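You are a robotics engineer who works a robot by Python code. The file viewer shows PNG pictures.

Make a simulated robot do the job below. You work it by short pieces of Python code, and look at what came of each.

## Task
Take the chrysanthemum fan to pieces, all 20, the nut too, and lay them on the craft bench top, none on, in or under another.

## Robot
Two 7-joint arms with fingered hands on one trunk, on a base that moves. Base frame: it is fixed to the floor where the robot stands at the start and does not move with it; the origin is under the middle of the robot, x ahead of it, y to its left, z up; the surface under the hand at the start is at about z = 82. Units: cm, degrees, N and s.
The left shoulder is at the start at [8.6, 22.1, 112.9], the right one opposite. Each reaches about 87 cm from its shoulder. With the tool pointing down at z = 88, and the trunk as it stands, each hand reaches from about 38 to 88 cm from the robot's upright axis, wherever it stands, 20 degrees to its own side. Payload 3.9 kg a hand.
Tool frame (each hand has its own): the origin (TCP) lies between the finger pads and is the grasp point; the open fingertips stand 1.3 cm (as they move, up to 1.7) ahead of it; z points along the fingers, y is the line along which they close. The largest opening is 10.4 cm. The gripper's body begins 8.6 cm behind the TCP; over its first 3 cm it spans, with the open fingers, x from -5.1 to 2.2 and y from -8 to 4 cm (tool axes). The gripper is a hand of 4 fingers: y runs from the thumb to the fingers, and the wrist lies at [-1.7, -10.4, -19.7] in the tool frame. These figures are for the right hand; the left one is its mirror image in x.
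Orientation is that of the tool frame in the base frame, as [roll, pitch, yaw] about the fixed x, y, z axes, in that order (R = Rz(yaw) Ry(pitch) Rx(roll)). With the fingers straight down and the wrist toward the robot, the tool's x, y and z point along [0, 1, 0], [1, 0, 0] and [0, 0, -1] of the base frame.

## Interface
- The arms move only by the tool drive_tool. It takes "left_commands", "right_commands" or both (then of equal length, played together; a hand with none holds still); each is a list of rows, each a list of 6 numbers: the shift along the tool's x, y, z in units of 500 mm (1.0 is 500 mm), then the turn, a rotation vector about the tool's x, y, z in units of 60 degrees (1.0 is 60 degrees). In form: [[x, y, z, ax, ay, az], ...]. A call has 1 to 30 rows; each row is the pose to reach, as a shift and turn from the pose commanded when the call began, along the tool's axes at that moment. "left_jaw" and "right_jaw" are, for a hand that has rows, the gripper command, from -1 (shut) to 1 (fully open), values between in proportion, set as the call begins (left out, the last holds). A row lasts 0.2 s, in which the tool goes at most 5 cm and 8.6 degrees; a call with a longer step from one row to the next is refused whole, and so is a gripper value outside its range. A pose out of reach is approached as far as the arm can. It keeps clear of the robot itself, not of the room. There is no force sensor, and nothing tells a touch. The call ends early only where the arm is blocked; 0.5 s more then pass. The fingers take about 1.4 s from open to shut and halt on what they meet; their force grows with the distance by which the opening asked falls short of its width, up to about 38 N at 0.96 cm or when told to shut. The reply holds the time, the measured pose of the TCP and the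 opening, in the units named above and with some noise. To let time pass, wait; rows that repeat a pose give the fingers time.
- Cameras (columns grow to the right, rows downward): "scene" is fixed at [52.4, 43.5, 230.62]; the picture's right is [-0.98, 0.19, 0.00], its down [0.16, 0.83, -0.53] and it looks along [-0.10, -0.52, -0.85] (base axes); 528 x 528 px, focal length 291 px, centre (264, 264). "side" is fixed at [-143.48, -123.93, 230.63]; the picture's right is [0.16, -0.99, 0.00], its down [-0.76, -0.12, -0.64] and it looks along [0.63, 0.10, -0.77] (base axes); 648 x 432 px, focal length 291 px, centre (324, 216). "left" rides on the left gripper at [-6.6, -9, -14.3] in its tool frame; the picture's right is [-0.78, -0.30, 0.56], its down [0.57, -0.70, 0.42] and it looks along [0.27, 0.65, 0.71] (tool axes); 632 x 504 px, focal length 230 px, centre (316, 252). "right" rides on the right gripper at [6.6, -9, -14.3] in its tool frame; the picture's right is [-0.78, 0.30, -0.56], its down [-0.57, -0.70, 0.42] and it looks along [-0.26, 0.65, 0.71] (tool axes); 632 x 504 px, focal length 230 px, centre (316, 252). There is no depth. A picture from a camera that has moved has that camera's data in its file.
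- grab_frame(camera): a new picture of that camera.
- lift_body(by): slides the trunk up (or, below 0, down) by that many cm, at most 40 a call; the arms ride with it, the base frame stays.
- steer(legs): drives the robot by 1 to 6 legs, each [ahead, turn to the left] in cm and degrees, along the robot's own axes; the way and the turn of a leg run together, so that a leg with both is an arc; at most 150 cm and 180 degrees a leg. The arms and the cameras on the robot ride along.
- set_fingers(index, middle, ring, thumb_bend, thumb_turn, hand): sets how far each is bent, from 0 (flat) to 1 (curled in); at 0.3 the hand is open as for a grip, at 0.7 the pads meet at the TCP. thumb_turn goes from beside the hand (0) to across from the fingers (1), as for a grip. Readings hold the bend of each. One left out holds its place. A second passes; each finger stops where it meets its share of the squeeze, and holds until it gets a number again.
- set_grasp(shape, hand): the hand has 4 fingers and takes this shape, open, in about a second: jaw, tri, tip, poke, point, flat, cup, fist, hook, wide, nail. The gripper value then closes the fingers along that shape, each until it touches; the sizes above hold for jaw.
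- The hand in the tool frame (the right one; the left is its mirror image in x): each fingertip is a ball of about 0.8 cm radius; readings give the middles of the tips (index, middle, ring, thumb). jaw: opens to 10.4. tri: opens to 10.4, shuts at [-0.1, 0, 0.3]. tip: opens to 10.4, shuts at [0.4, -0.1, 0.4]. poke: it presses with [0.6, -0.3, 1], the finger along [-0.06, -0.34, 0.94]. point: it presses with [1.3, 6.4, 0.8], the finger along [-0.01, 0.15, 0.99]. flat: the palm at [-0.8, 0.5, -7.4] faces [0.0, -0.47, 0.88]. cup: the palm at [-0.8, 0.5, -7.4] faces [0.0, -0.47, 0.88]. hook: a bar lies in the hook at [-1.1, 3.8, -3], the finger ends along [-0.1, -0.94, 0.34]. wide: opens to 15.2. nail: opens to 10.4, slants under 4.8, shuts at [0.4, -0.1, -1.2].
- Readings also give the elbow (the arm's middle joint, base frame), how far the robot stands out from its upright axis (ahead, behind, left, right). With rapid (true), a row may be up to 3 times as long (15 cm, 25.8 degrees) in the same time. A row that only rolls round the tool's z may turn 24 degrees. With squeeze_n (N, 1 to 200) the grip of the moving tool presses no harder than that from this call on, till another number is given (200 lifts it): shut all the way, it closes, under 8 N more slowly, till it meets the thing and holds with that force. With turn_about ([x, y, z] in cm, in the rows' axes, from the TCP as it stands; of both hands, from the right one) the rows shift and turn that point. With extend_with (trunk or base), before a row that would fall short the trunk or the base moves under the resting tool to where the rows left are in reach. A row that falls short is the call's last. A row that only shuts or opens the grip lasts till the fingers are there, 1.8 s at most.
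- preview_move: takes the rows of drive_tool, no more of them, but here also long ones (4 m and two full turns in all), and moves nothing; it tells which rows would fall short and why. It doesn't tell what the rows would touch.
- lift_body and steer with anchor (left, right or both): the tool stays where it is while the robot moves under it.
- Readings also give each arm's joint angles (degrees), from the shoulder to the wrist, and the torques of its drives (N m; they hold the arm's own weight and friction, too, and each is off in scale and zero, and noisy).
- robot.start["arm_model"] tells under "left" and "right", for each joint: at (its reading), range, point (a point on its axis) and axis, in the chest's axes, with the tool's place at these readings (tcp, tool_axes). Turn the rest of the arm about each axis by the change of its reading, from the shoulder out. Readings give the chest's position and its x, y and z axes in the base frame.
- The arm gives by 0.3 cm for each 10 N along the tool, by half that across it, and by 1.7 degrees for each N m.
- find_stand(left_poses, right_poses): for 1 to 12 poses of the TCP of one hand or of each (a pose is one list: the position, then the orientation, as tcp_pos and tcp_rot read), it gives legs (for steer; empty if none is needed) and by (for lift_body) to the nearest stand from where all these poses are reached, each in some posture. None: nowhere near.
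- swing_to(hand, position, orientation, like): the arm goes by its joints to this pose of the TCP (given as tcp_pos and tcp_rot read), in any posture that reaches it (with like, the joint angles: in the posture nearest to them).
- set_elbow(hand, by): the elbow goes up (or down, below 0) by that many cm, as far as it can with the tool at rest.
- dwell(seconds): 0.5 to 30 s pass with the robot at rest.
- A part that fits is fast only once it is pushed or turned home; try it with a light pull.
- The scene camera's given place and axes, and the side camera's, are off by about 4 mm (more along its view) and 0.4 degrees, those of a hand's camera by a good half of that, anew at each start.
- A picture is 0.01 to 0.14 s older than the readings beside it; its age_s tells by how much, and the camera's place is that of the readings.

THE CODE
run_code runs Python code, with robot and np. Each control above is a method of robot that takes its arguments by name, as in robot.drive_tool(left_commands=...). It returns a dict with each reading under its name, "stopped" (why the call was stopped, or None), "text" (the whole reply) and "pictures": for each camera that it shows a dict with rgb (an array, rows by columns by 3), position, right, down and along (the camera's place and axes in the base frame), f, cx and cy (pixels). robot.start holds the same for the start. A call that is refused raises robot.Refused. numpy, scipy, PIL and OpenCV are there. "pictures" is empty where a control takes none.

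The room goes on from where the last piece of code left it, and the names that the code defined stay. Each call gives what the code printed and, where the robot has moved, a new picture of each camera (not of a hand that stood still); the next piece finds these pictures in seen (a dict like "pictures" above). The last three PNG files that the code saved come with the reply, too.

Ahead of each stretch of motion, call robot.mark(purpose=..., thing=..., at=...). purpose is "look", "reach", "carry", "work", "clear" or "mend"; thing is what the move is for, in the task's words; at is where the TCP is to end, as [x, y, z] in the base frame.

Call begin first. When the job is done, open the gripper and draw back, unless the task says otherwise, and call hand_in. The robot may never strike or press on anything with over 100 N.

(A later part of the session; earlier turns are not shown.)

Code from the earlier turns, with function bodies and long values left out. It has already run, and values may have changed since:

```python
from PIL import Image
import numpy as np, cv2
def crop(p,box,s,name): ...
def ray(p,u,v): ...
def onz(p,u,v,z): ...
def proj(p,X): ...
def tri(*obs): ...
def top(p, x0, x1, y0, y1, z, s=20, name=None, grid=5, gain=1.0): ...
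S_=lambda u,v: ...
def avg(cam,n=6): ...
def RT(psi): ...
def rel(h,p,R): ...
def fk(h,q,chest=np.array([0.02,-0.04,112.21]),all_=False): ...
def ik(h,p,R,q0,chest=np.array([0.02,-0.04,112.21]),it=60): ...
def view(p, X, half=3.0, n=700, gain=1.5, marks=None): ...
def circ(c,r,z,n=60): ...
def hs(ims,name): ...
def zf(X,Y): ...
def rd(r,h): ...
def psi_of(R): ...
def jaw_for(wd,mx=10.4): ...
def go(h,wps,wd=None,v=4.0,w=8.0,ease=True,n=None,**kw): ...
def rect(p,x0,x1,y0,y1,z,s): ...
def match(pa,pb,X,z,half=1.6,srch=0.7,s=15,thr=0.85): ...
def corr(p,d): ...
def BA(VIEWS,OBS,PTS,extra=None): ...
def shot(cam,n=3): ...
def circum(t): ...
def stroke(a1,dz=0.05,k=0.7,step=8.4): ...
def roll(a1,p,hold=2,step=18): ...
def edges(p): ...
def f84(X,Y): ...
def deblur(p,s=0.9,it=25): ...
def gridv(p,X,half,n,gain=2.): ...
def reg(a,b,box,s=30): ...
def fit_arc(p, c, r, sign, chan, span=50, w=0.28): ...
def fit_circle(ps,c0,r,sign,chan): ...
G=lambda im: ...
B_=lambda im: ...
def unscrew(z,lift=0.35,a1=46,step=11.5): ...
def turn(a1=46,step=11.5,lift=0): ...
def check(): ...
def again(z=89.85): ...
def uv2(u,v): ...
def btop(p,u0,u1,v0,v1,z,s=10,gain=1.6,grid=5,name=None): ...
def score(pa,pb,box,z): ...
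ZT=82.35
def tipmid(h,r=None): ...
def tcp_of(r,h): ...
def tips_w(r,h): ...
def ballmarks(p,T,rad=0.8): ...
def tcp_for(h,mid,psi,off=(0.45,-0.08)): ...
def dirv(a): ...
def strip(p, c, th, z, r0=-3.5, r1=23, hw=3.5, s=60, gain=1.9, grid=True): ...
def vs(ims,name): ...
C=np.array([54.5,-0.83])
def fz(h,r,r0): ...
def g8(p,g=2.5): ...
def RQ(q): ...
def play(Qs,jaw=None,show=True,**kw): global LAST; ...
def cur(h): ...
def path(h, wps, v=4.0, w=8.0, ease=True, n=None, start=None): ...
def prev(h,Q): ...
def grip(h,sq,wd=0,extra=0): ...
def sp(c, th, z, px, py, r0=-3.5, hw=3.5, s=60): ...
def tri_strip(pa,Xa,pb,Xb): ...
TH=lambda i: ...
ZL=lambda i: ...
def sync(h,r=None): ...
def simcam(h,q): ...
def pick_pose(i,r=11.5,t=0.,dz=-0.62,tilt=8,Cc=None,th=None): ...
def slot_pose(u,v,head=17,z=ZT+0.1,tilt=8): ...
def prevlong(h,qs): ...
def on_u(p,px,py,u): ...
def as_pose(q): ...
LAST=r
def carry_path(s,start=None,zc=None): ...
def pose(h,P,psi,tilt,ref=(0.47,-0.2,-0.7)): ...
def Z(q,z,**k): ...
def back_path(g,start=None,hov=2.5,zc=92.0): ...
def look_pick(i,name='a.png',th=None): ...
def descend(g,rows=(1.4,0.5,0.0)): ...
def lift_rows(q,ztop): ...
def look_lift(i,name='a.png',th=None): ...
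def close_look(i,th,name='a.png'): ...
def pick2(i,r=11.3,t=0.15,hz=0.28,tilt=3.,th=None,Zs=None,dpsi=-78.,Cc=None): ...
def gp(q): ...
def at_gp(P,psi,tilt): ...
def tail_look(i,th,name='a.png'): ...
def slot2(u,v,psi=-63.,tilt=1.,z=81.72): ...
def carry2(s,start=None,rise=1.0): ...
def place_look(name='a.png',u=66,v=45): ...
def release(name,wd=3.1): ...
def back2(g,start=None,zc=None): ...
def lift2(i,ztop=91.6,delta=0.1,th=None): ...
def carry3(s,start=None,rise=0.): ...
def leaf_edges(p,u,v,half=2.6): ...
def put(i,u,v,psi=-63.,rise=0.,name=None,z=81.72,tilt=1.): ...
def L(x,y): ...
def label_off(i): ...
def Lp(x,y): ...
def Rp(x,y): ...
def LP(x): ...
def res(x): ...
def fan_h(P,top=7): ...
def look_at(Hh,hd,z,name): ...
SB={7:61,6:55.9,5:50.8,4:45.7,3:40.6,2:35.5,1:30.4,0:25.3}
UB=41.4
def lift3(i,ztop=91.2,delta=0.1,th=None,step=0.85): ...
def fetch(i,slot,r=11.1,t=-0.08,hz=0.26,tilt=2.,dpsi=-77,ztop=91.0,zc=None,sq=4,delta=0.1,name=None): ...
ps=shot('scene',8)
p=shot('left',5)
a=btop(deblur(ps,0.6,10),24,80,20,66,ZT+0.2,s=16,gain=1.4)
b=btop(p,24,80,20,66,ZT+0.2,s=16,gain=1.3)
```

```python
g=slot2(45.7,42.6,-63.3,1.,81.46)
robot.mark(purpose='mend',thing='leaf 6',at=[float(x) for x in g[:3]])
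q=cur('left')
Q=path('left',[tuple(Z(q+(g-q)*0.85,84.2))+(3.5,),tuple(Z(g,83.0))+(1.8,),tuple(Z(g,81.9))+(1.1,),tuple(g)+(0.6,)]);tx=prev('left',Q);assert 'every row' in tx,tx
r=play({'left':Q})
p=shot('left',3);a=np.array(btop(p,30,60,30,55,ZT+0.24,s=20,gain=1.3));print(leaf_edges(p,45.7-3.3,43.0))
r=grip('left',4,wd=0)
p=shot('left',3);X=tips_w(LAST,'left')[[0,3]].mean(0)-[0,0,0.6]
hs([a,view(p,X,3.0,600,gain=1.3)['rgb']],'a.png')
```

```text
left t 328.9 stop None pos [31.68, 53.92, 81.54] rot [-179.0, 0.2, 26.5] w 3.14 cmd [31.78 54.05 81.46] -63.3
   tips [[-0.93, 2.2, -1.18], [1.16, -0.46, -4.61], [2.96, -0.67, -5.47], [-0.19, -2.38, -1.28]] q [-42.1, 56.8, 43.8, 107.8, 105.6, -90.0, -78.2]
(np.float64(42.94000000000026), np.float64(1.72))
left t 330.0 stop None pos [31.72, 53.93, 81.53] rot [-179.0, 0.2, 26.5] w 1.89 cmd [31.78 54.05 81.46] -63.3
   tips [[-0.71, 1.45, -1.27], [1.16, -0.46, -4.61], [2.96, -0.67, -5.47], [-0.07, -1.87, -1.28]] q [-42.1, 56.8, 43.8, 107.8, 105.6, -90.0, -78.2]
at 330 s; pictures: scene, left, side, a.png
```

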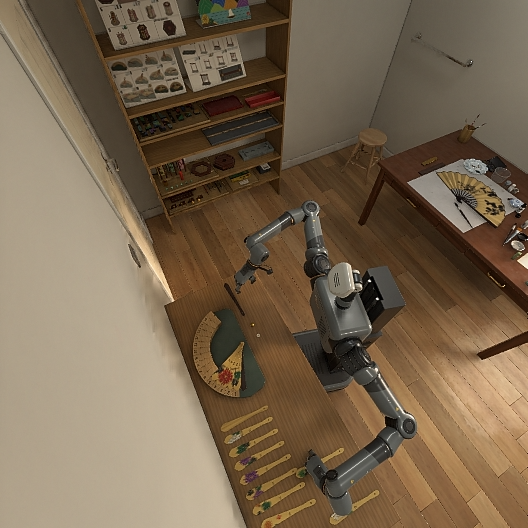

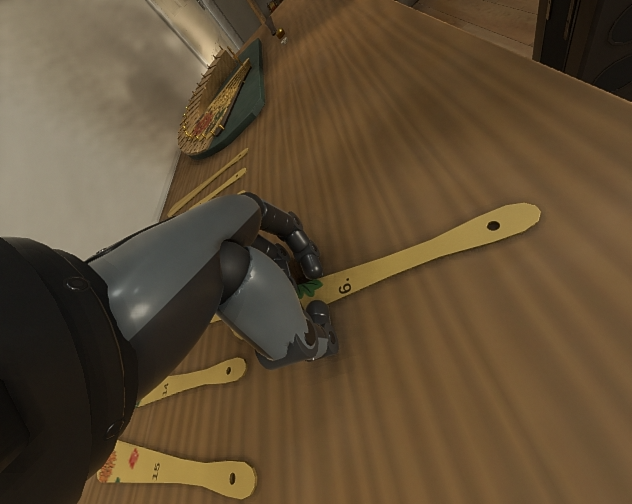

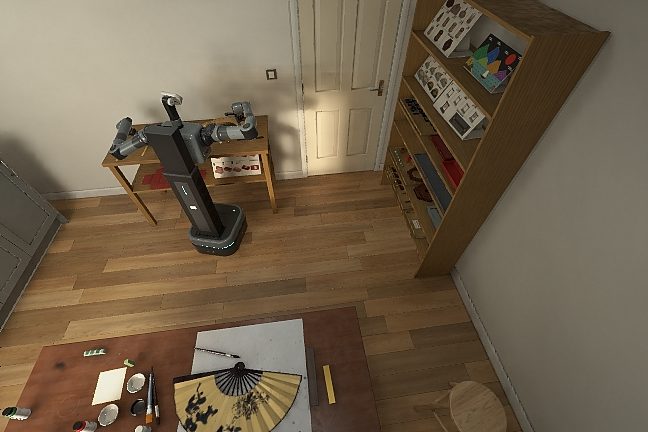

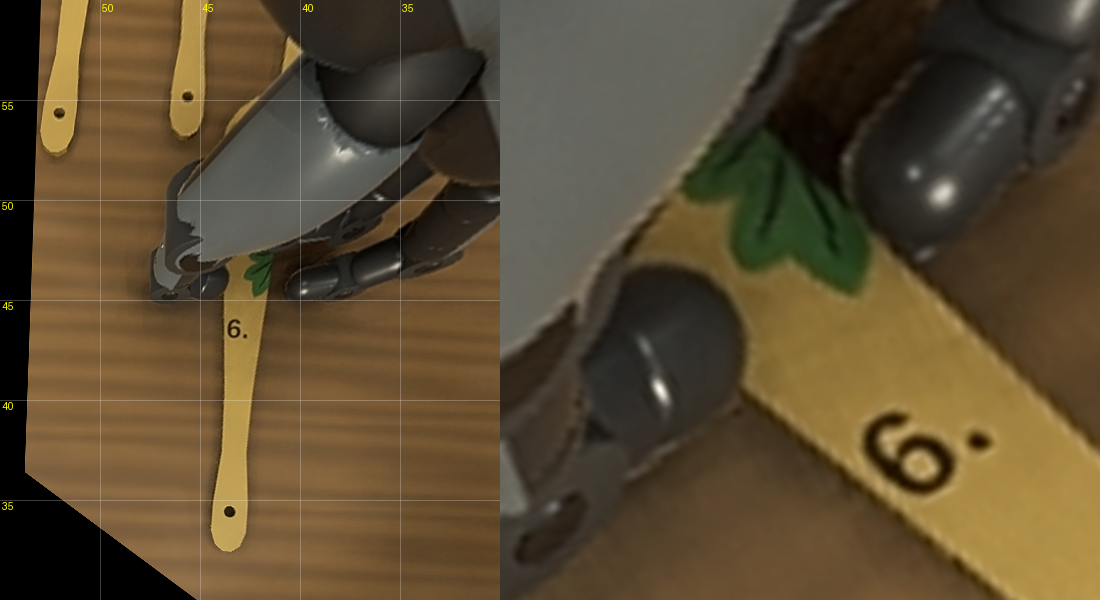

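```python
s=slot2(UB-0.1,55.9);q=cur('left')
robot.mark(purpose='carry',thing='leaf 6',at=[float(x) for x in s[:3]])
Q=path('left',[tuple(Z(q,81.8))+(0.35,),tuple(slot2(44.8,42.9,z=82.4))+(1.2,),tuple(slot2(41.5,46,z=82.6))+(2.6,),tuple(slot2(41.3,54.8,z=82.5))+(3.2,),tuple(s)+(1.0,)]);print(Q.round(1));tx=prev('left',Q);assert 'every row' in tx,tx
r=play({'left':Q})
p=shot('left',2);a=np.array(btop(p,25,57,42,70,ZT+0.24,s=16,gain=1.3));e0=leaf_edges(p,UB-3.3,56.3);print(e0)
if r['left_gripper_width']>1.2:
    r=release('leaf 6')
p=shot('left',2);b=np.array(btop(p,25,57,42,70,ZT+0.24,s=16,gain=1.3));print(leaf_edges(p,UB-3.3,56.3));hs([a,b],'a.png')
```

```text
[[ 31.8  54.   81.6 -63.3   1. ]
 [ 31.4  54.1  82.1 -63.1   1. ]
 [ 29.8  54.3  82.5 -63.    1. ]
 [ 27.2  55.7  82.6 -63.    1. ]
 [ 25.8  57.9  82.6 -63.    1. ]
 [ 24.7  61.6  82.6 -63.    1. ]
 [ 24.   64.3  82.5 -63.    1. ]
 [ 23.7  65.3  82.1 -63.    1. ]
 [ 23.7  65.5  81.7 -63.    1. ]]
left t 332.3 stop None pos [23.51, 65.5, 81.71] rot [-178.9, 0.2, 27.1] w 1.65 cmd [23.68 65.48 81.72] -63.0
   tips [[-0.71, 1.45, -1.27], [1.07, -0.41, -5.3], [2.95, -0.57, -6.14], [-0.03, -1.68, -1.37]] q [-42.2, 60.6, 49.3, 83.0, 106.8, -100.9, -97.6]
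(np.float64(56.21000000000025), np.float64(1.74))
left t 334.6 stop None pos [23.61, 65.48, 84.48] rot [-178.9, 0.2, 27.2] w 3.12 cmd [23.68 65.48 84.32] -63.0
   tips [[-0.87, 2.19, -1.16], [1.13, -0.37, -4.61], [3.07, -0.67, -5.36], [-0.05, -2.41, -1.23]] q [-43.5, 61.3, 52.9, 84.5, 108.1, -103.1, -95.3]
(np.float64(56.4900000000003), np.float64(1.6600000000000001))
at 335 s; pictures: scene, left, side, a.png
```

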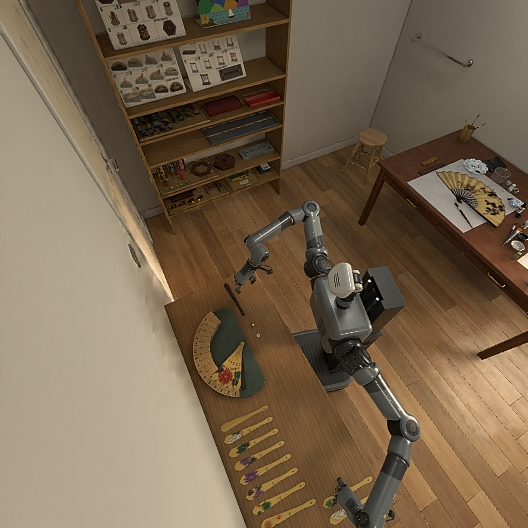

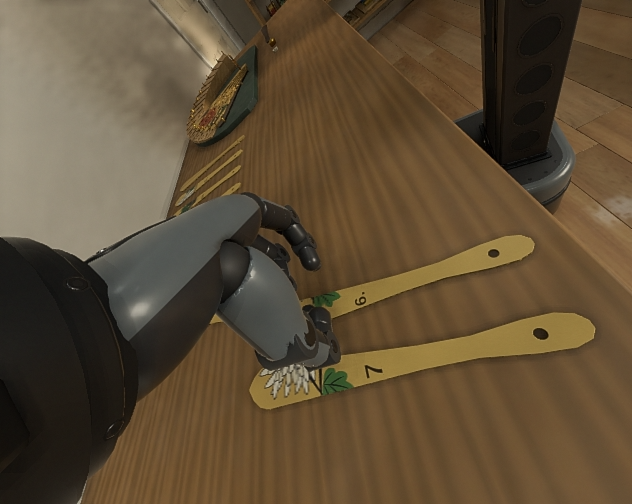

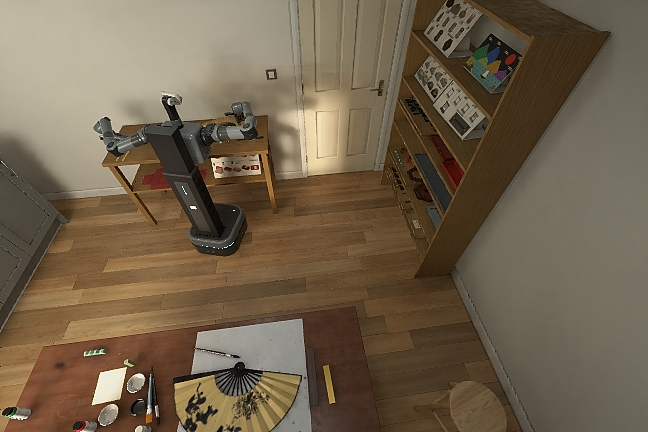

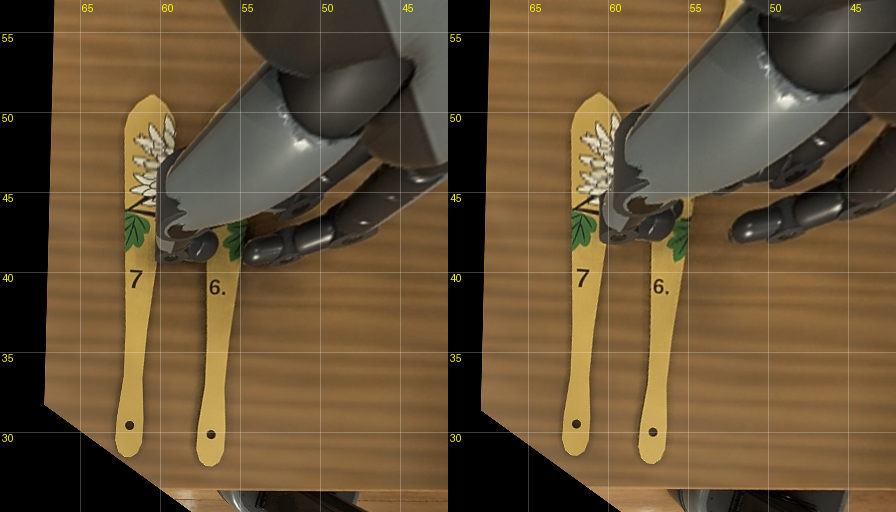

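```python
def carry4(s,start=None):
    q=cur('left') if start is None else np.array(start,float)
    d=s[:2]-q[:2];L=np.linalg.norm(d)
    def at(f,z,fp=None,v=4.6):
        fp=f if fp is None else fp
        return (q[0]+d[0]*f,q[1]+d[1]*f,z,q[3]+(s[3]-q[3])*fp,q[4]+(s[4]-q[4])*fp,v)
    w=[at(3.5/L,q[2]+0.1,0.04,2.8),at(16/L,87.8),at(min(30,L-8)/L,85.3),at(1-1.5/L,s[2]+2.4,1.0),at(1,s[2]+0.7,1,1.7),at(1,s[2],1,0.8)]
    return path('left',w,w=7.5,start=q)
def clearance(Q,nleft,lag=7.):
    worst=(9,None);Qd=np.array([a+(b-a)*f for a,b in zip(Q[:-1],Q[1:]) for f in np.arange(0,1,.1)])
    for q in Qd:
        P=gp(q);hd=q[3]+77
        for r_ in np.arange(-2,21.1,0.5):
            X=np.r_[P[:2]+(r_-11.1)*dirv(hd),q[2]+0.6+(r_-11.1)*np.sin(np.radians(lag))]
            d=X[:2]-C;rr=np.linalg.norm(d);a=np.degrees(np.arctan2(d[1],d[0]));u,v=X[:2]@dirv(17),X[:2]@dirv(107);z=ZT-1
            if u>47 and -41<v<8: z=83.6
            if rr<21 and TH(nleft)-6<a<92: z=max(z,ZL(nleft),85.0)
            if 14<rr<26.5 and -50<a<92: z=max(z,ZL(max(0,(84.2-a)/8.5))+1.2)
            if rr<1.8: z=89.4
            if X[2]-z<worst[0] and z>83: worst=(round(X[2]-z,2),np.round(q,1),r_)
    return worst
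def put(i,u,v,psi=-63.,name=None,z=81.72,tilt=1.,sq=2.5,wr=(1.45,1.92)):
    name=name or f'leaf {i}'
    s=slot2(u,v,psi,tilt,z);Q=carry4(s);tx=prev('left',Q);assert 'every row' in tx,tx
    c=clearance(np.r_[[cur('left')],Q],max(i-1,0));assert c[0]>0.3,c
    robot.mark(purpose='carry',thing=name,at=[float(x) for x in s[:3]])
    r=play({'left':Q},squeeze_n=sq);assert not r['stopped']
    p=shot('left',2);a=np.array(btop(p,u-17,u+13,v-12,v+18,ZT+0.24,s=14,gain=1.3));e0=leaf_edges(p,u-3.3,v+0.4)
    r=release(name)
    p=shot('left',2);b=np.array(btop(p,u-17,u+13,v-12,v+18,ZT+0.24,s=14,gain=1.3));e1=leaf_edges(p,u-3.3,v+0.4)
    hs([a,b],'b.png');print('edges',np.round(e0,2),np.round(e1,2))
    return abs(e1[0]-e0[0]-0.15)<0.45 and wr[0]<e1[1]<wr[1] and abs(e1[0]-v-0.4)<0.9
for k in range(5,-1,-1):
    st=Z(pick2(k,r=11.1,tilt=2.,dpsi=-77),91.0);Q=carry4(slot2(UB,SB[k]),st);print(k,len(Q),clearance(np.r_[[st],Q],max(k-1,0)))
fetch(5,(UB,SB[5]))
```

```text
5 20 (np.float64(0.66), array([ 63.2,   6.9,  91. , -35.3,   2. ]), np.float64(-1.5))
4 19 (np.float64(0.66), array([ 61.9,   8.1,  91. , -26.8,   2. ]), np.float64(-1.5))
3 17 (np.float64(0.66), array([ 60.5,   9.1,  91. , -18.3,   2. ]), np.float64(-1.5))
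2 16 (np.float64(0.66), array([59. ,  9.9, 91. , -9.8,  2. ]), np.float64(-1.5))
1 15 (np.float64(0.65), array([57. , 10.9, 91. , -1.6,  2. ]), np.float64(-2.0))
0 16 (np.float64(0.63), array([55.4, 11. , 91. ,  7. ,  2. ]), np.float64(-2.0))
left t 339.2 stop None pos [63.26, 6.77, 84.08] rot [-178.1, 0.1, 54.7] w 3.17 cmd [63.32  6.7  83.84] -35.3
   tips [[-0.87, 2.19, -1.16], [1.11, -0.39, -4.45], [3.07, -0.67, -5.36], [0.05, -2.44, -1.43]] q [43.0, 47.3, -48.9, 111.4, 47.9, -66.7, 28.5]
left t 340.9 stop None pos [63.26, 6.77, 84.05] rot [-178.2, 0.1, 54.7] w 1.83 cmd [63.32  6.7  83.84] -35.3
   tips [[-0.78, 1.4, -1.18], [1.03, -0.35, -4.99], [3.03, -0.68, -5.9], [-0.05, -1.76, -1.39]] q [43.0, 47.3, -48.9, 111.4, 47.9, -66.5, 28.5]
odd grip
at 341 s; pictures: scene, left, side, a.png
```

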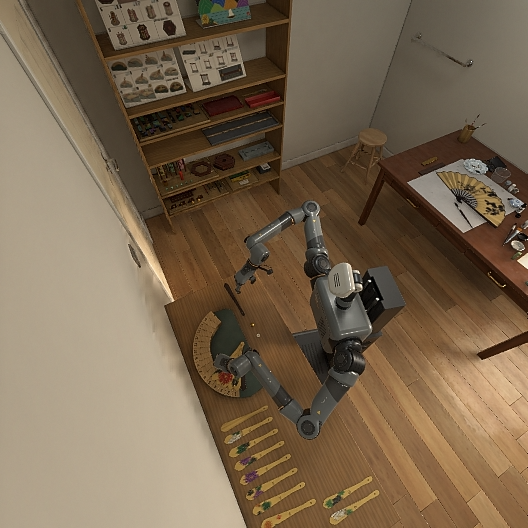

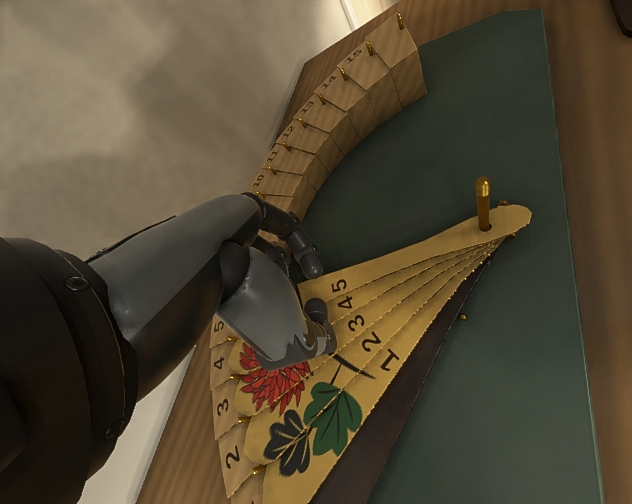

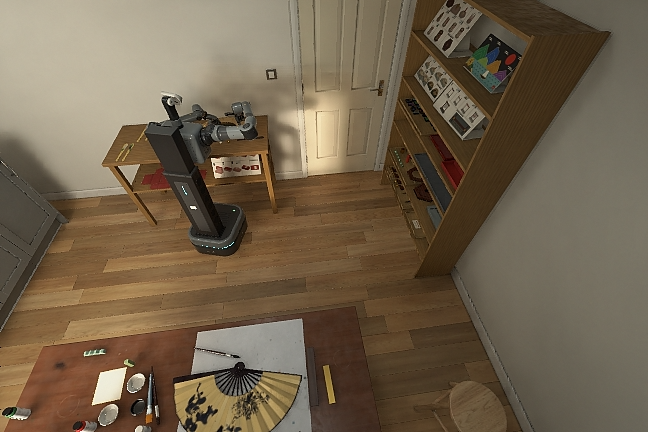

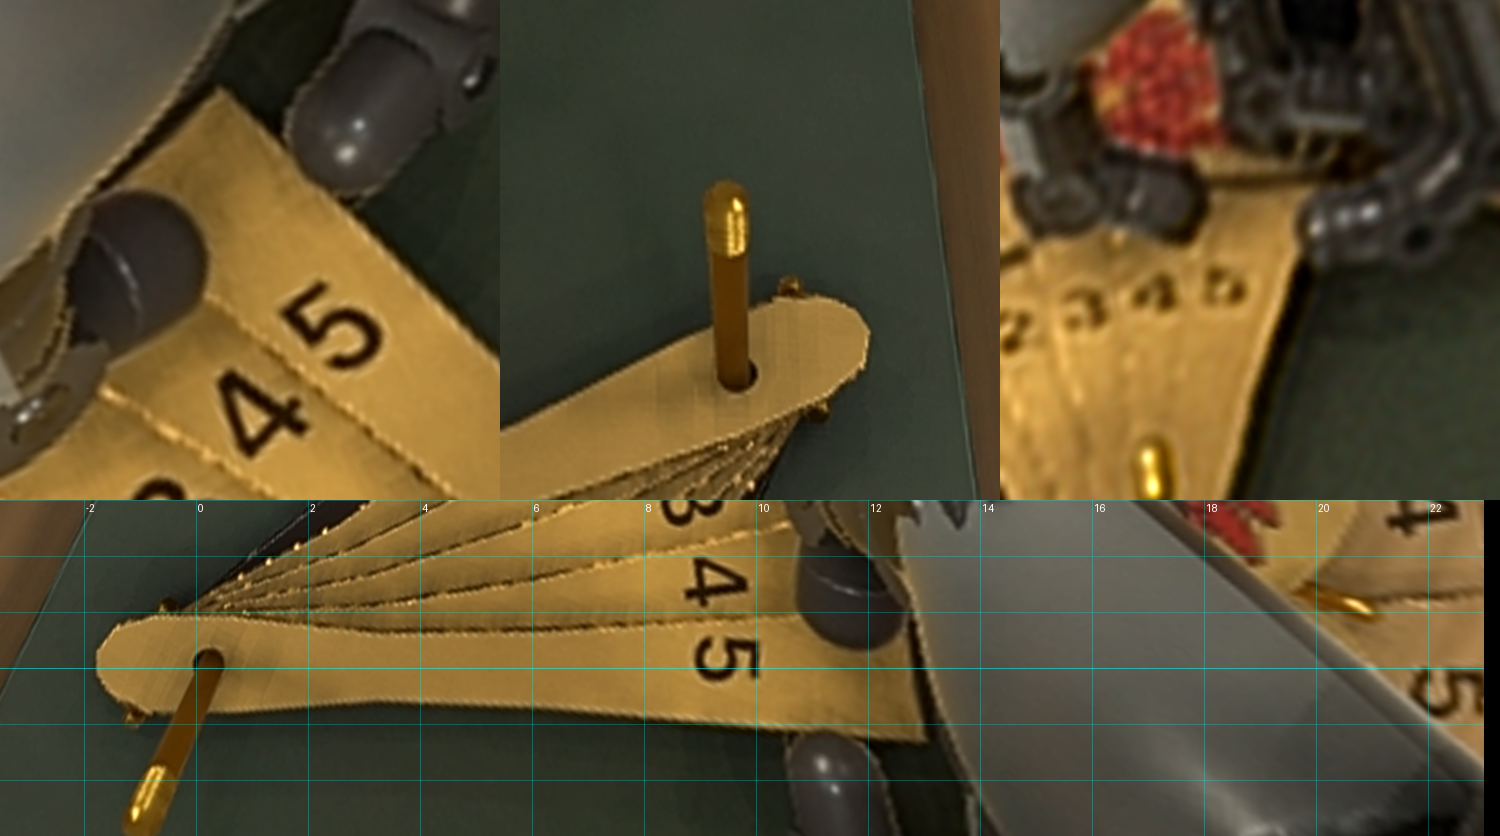

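```python
i=5;q=cur('left');q2=q+np.r_[-0.17*dirv(TH(i)+90),-0.08,0,0]
robot.mark(purpose='carry',thing='leaf 5',at=[float(x) for x in slot2(UB,SB[5])[:3]])
r=play({'left':np.array([q2,q2]+[Z(q2,q2[2]+d) for d in(0.2,0.55,0.95)])})
_=close_look(i,TH(i),'a.png')
```

```text
left t 342.4 stop None pos [63.4, 6.54, 84.84] rot [-178.1, 0.1, 54.7] w 1.44 cmd [63.44  6.58 84.71] -35.3
   tips [[-0.78, 1.28, -1.15], [1.17, -0.4, -5.34], [2.98, -0.65, -6.15], [0.01, -1.76, -1.24]] q [43.7, 47.2, -48.5, 111.6, 48.4, -67.4, 28.7]
at 342 s; pictures: scene, left, side, a.png
```

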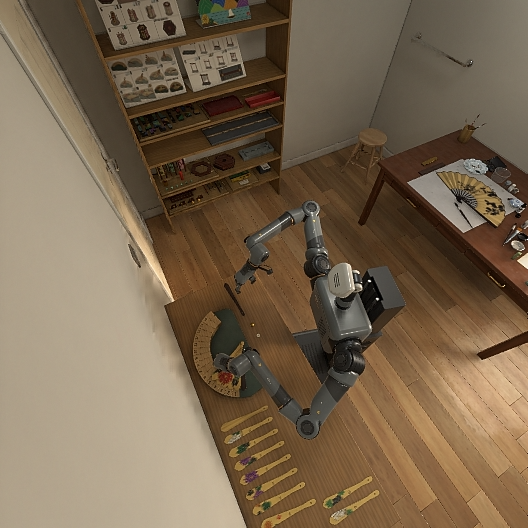

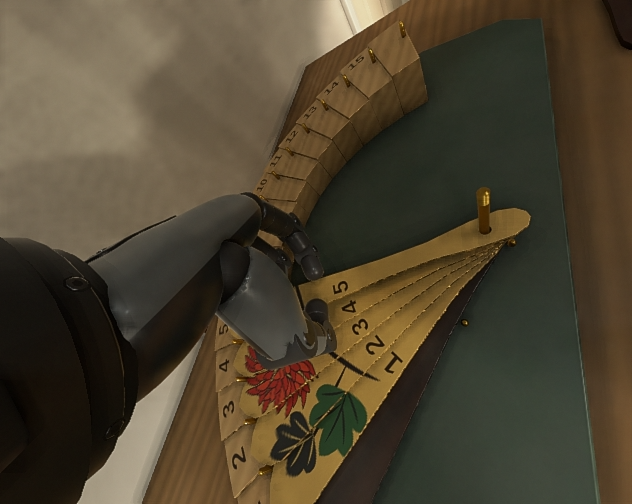

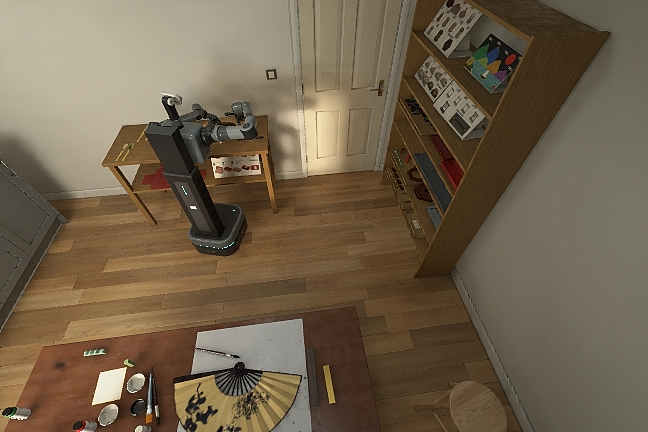

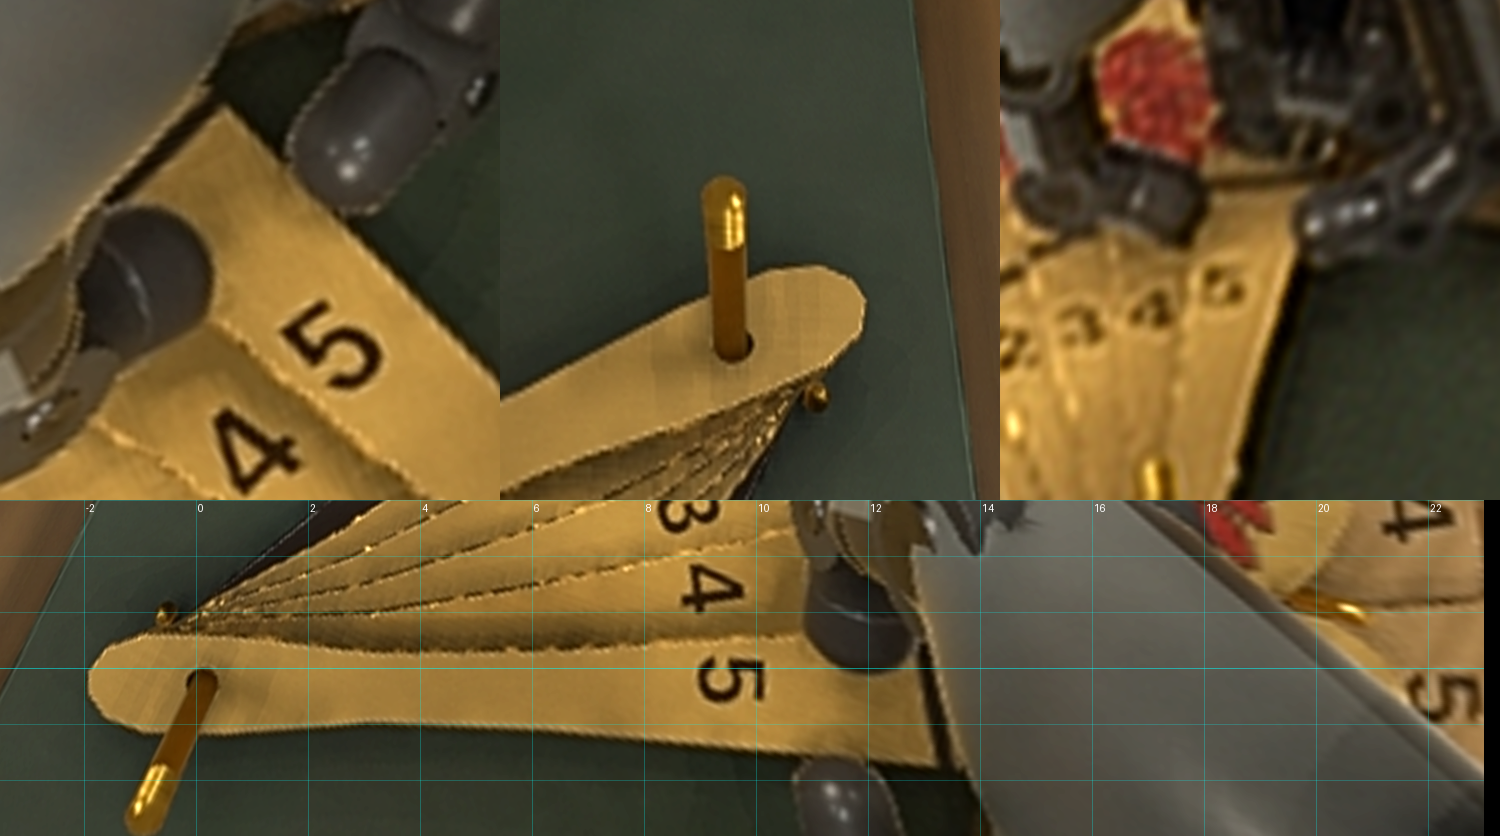

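```python
r=play({'left':lift3(5,91.0,delta=0.03)},squeeze_n=3.5)
_=tail_look(5,TH(5))
```

```text
left t 344.5 stop None pos [63.27, 6.48, 91.05] rot [-178.1, 0.1, 54.7] w 1.39 cmd [63.41  6.56 91.  ] -35.3
   tips [[-0.78, 1.28, -1.15], [1.12, -0.43, -5.33], [2.98, -0.65, -6.15], [0.01, -1.76, -1.24]] q [48.4, 48.6, -44.1, 114.2, 54.6, -73.9, 29.2]
at 345 s; pictures: scene, left, side, a.png
```

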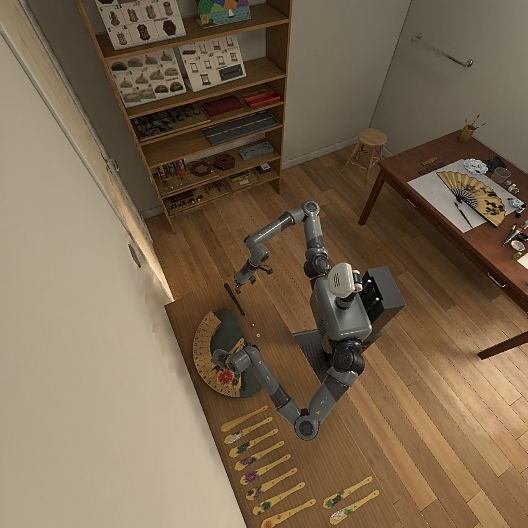

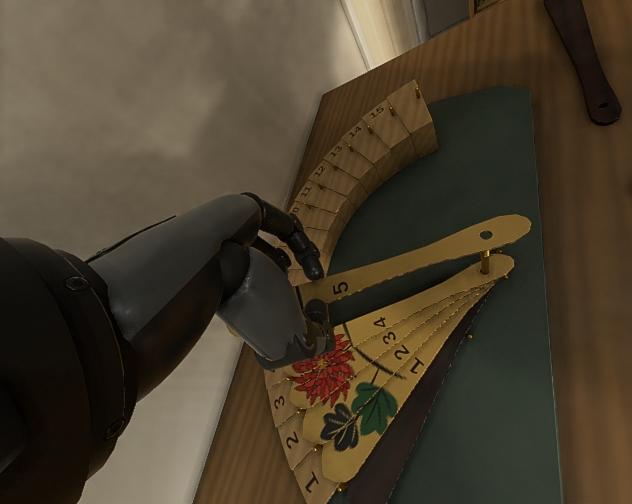

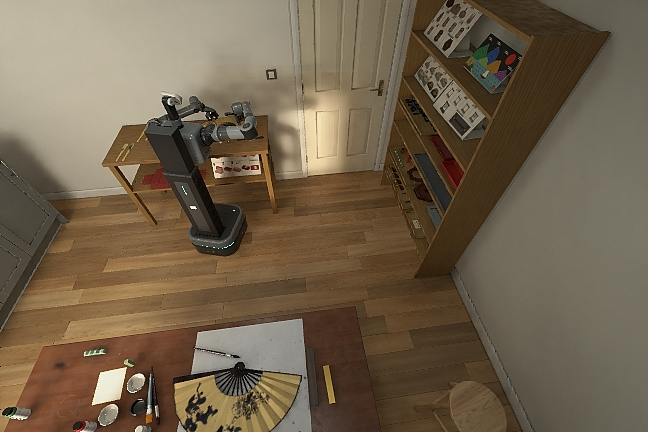

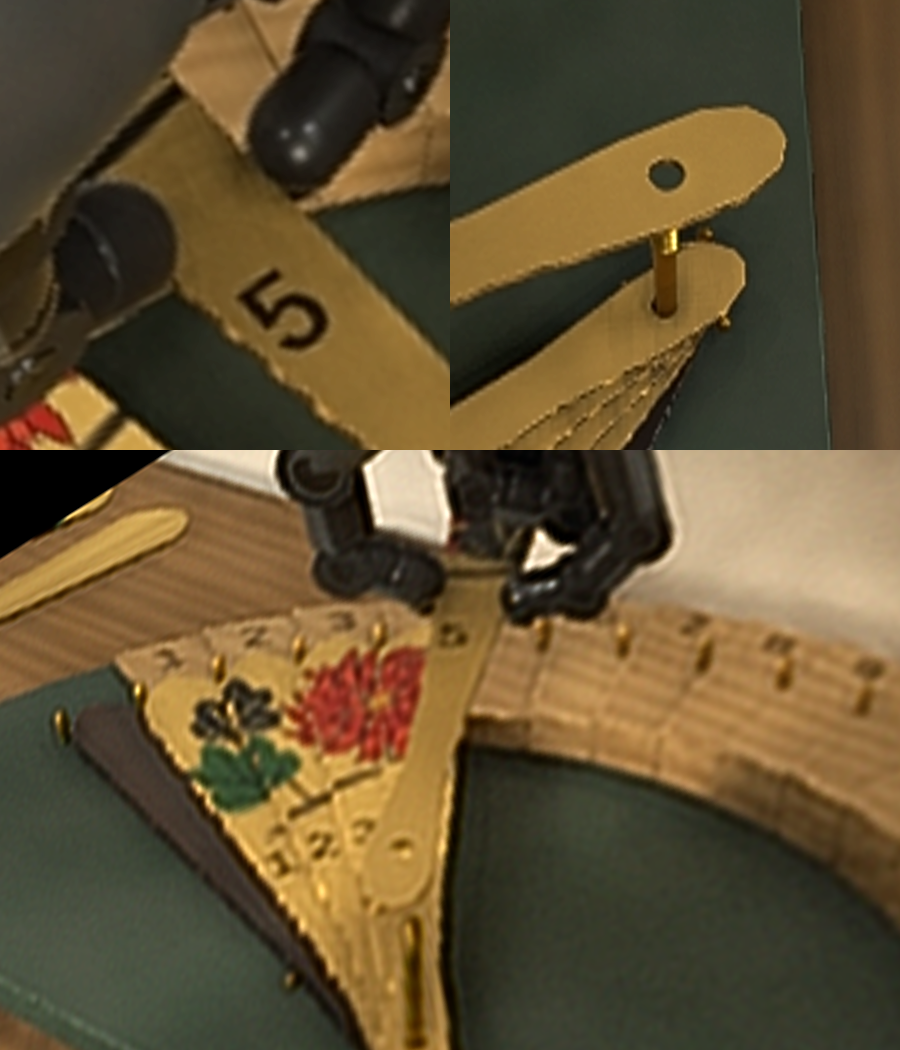

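```python
def fetch(i,slot,r=11.1,t=-0.2,hz=0.24,tilt=2.,dpsi=-77,ztop=91.0,zc=None,sq=4,delta=0.05,name=None,seat=0.12):
    name=name or f'leaf {i}'
    g=pick2(i,r=r,t=t,hz=hz,tilt=tilt,dpsi=dpsi);Q=back2(g,zc=zc or g[2]+4.8);tx=prev('left',Q);assert 'every row' in tx,tx
    robot.mark(purpose='reach',thing=name,at=[float(x) for x in g[:3]])
    r=play({'left':Q});assert not r['stopped']
    r=grip('left',sq,wd=0)
    p=shot('left',2);s=strip(p,C,TH(i),ZL(i),s=34,gain=1.5,hw=3)
    if not(1.35<r['left_gripper_width']<1.80 and r['left_fingertips'][0][1]<1.47):
        close_look(i,TH(i),'a.png');print('odd grip');return
    robot.mark(purpose='carry',thing=name,at=[float(x) for x in slot2(*slot)[:3]])
    q=cur('left')+np.r_[-seat*dirv(TH(i)+90),-0.04,0,0];e=np.r_[-dirv(TH(i)),0,0,0]
    zs=np.r_[q[2]+np.array([0,0.12,0.4,0.85]),np.linspace(q[2]+1.5,ztop,int(np.ceil((ztop-q[2]-1.5)/0.85))+1)]
    r=play({'left':np.array([Z(q,z)+e*delta*np.clip((z-q[2]-0.8)/1.3,0,1) for z in zs])})
    tail_look(i,TH(i));vs([s,Image.open('a.png')],'a.png')
if put(5,UB,SB[5]): fetch(4,(UB,SB[4]))
```

```text
left t 349.0 stop None pos [25.18, 60.56, 81.69] rot [-178.9, 0.2, 27.0] w 1.41 cmd [25.27 60.63 81.72] -63.0
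   tips [[-0.78, 1.28, -1.15], [1.12, -0.38, -5.18], [2.97, -0.65, -5.91], [0.01, -1.76, -1.24]] q [-48.4, 58.2, 49.6, 96.3, 109.7, -94.6, -90.8]
left t 351.3 stop None pos [25.21, 60.68, 84.34] rot [-178.8, 0.1, 27.0] w 3.07 cmd [25.27 60.63 84.32] -63.0
   tips [[-0.88, 2.22, -1.09], [1.11, -0.39, -4.64], [3.04, -0.71, -5.38], [0.02, -2.54, -1.29]] q [-50.5, 59.3, 53.5, 97.6, 112.0, -96.3, -88.9]
edges [51.   1.6] [51.19  1.58]
left t 355.7 stop None pos [62.07, 7.83, 83.94] rot [-178.0, 0.3, 63.4] w 3.08 cmd [62.2   7.85 83.57] -26.8
   tips [[-0.88, 2.22, -1.09], [1.11, -0.39, -4.64], [3.04, -0.71, -5.38], [0.1, -2.4, -1.4]] q [39.8, 47.8, -48.4, 115.0, 41.2, -70.1, 38.5]
left t 357.2 stop None pos [62.12, 7.76, 84.05] rot [-178.3, 0.3, 63.2] w 1.59 cmd [62.2   7.85 83.57] -26.8
   tips [[-0.81, 1.2, -1.13], [1.13, -0.47, -4.96], [2.9, -0.67, -5.78], [-0.04, -1.88, -1.43]] q [39.8, 47.9, -48.3, 115.1, 41.2, -70.0, 38.5]
left t 360.2 stop None pos [62.22, 7.76, 91.05] rot [-178.1, 0.3, 63.4] w 1.53 cmd [62.26  7.73 91.  ] -26.8
   tips [[-0.81, 1.2, -1.13], [1.13, -0.4, -5.25], [3.01, -0.63, -6.1], [-0.04, -1.88, -1.43]] q [45.5, 49.1, -43.0, 118.2, 48.9, -78.0, 38.6]
at 360 s; pictures: scene, left, side, b.png, a.png
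```

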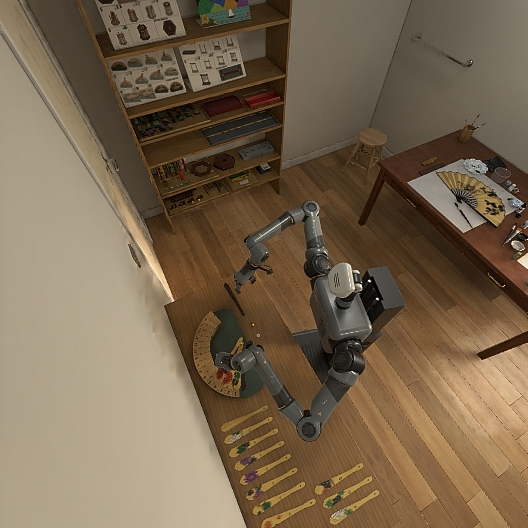

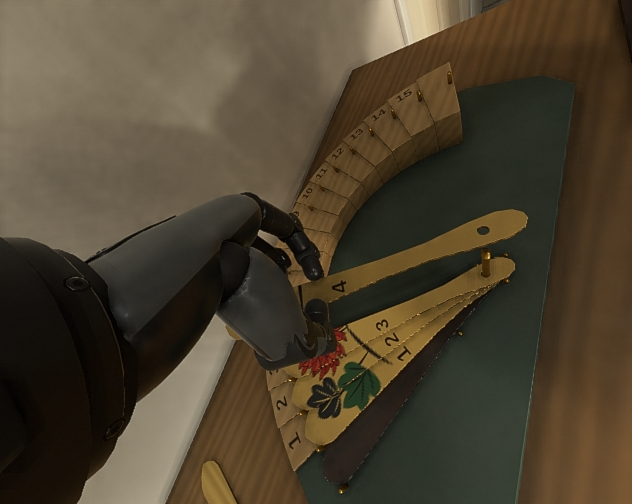

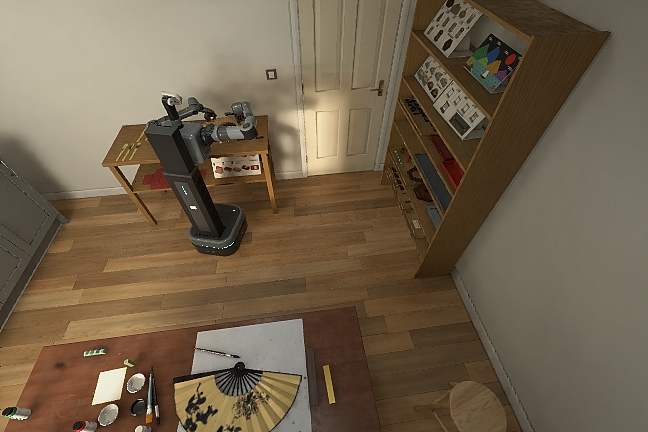

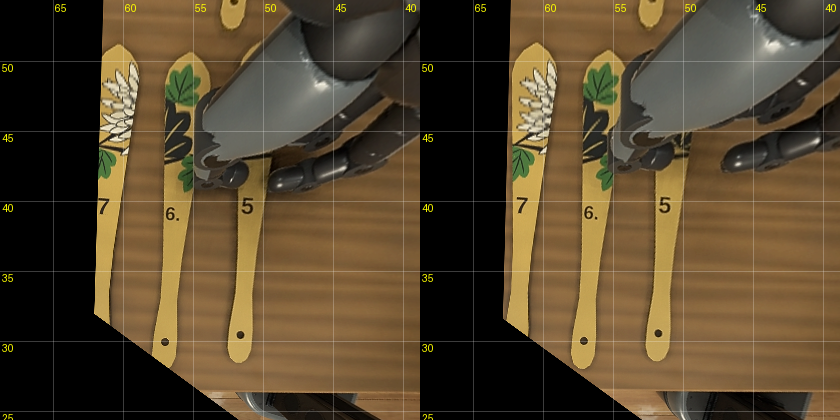

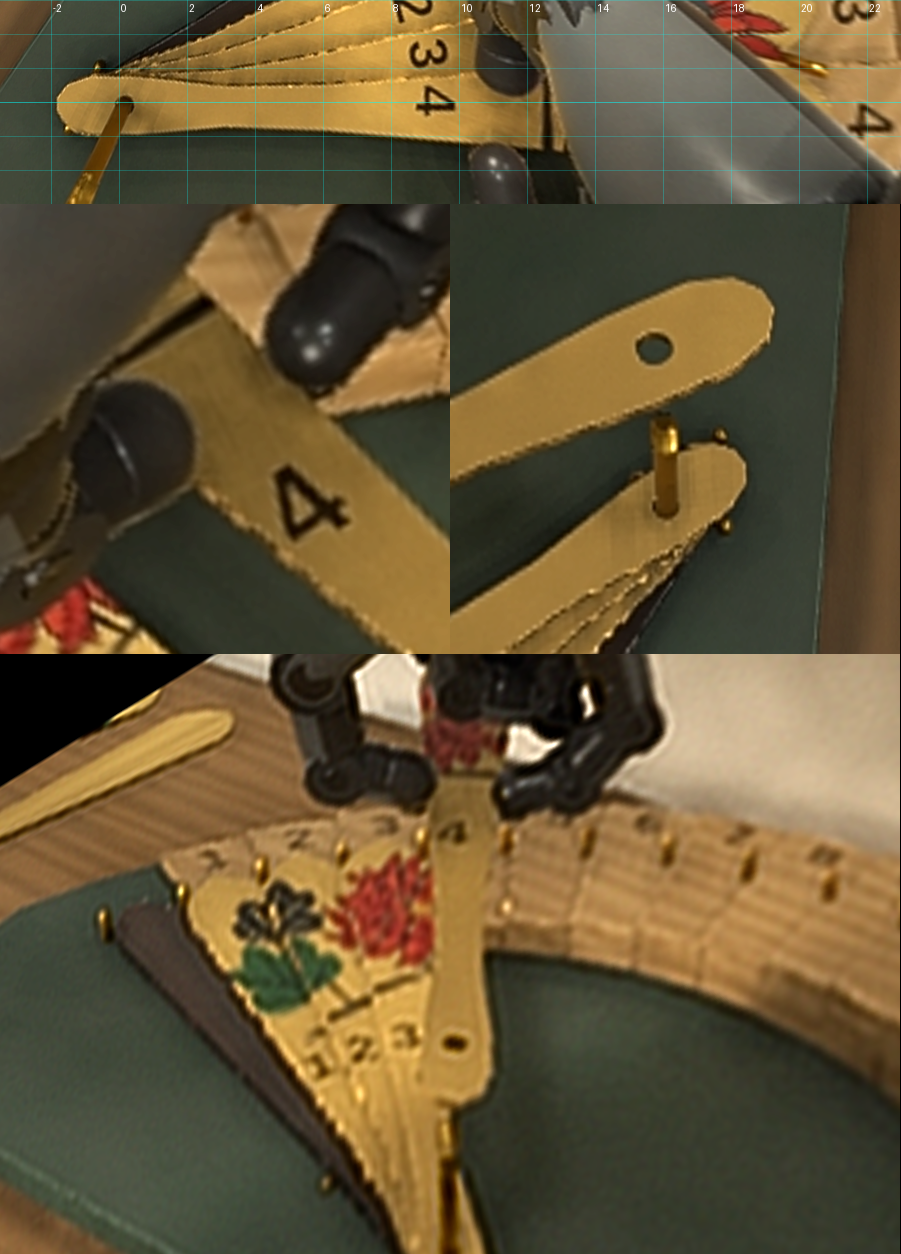

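```python
if put(4,UB,SB[4]): fetch(3,(UB,SB[3]),t=-0.25)
```

```text
left t 364.2 stop None pos [26.78, 55.76, 81.63] rot [-178.9, 0.0, 27.3] w 1.49 cmd [26.76 55.76 81.72] -63.0
   tips [[-0.77, 1.18, -1.07], [1.07, -0.39, -5.14], [2.98, -0.7, -5.91], [-0.04, -1.89, -1.36]] q [-48.8, 52.6, 50.0, 108.3, 106.9, -92.8, -83.2]
left t 366.5 stop None pos [26.71, 55.7, 84.32] rot [-178.9, -0.1, 27.3] w 3.18 cmd [26.76 55.76 84.32] -63.0
   tips [[-0.89, 2.26, -1.19], [1.06, -0.46, -4.62], [3.03, -0.68, -5.4], [-0.04, -2.41, -1.26]] q [-49.6, 53.6, 53.3, 109.3, 108.9, -94.6, -81.3]
edges [46.04  1.52] [46.16  1.56]
left t 370.4 stop None pos [60.83, 8.98, 83.78] rot [-178.0, 0.0, 71.7] w 3.21 cmd [60.88  8.87 83.33] -18.3
   tips [[-0.89, 2.26, -1.19], [1.06, -0.46, -4.62], [3.03, -0.68, -5.4], [-0.02, -2.36, -1.41]] q [37.7, 49.2, -49.1, 118.8, 35.5, -73.8, 48.6]
left t 371.9 stop None pos [60.79, 9.04, 83.6] rot [-178.1, 0.1, 71.6] w 1.72 cmd [60.88  8.87 83.33] -18.3
   tips [[-0.82, 1.35, -1.22], [1.09, -0.39, -4.91], [2.96, -0.74, -5.85], [-0.06, -1.83, -1.46]] q [37.7, 49.2, -49.0, 118.8, 35.5, -73.8, 48.6]
left t 374.9 stop None pos [60.9, 8.72, 91.11] rot [-178.0, 0.1, 71.6] w 1.46 cmd [60.96  8.76 91.  ] -18.3
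   tips [[-0.79, 1.3, -1.09], [1.07, -0.4, -5.41], [3.03, -0.57, -6.16], [-0.08, -1.78, -1.4]] q [43.6, 50.2, -43.1, 122.4, 44.0, -82.4, 48.2]
at 375 s; pictures: scene, left, side, b.png, a.png
```

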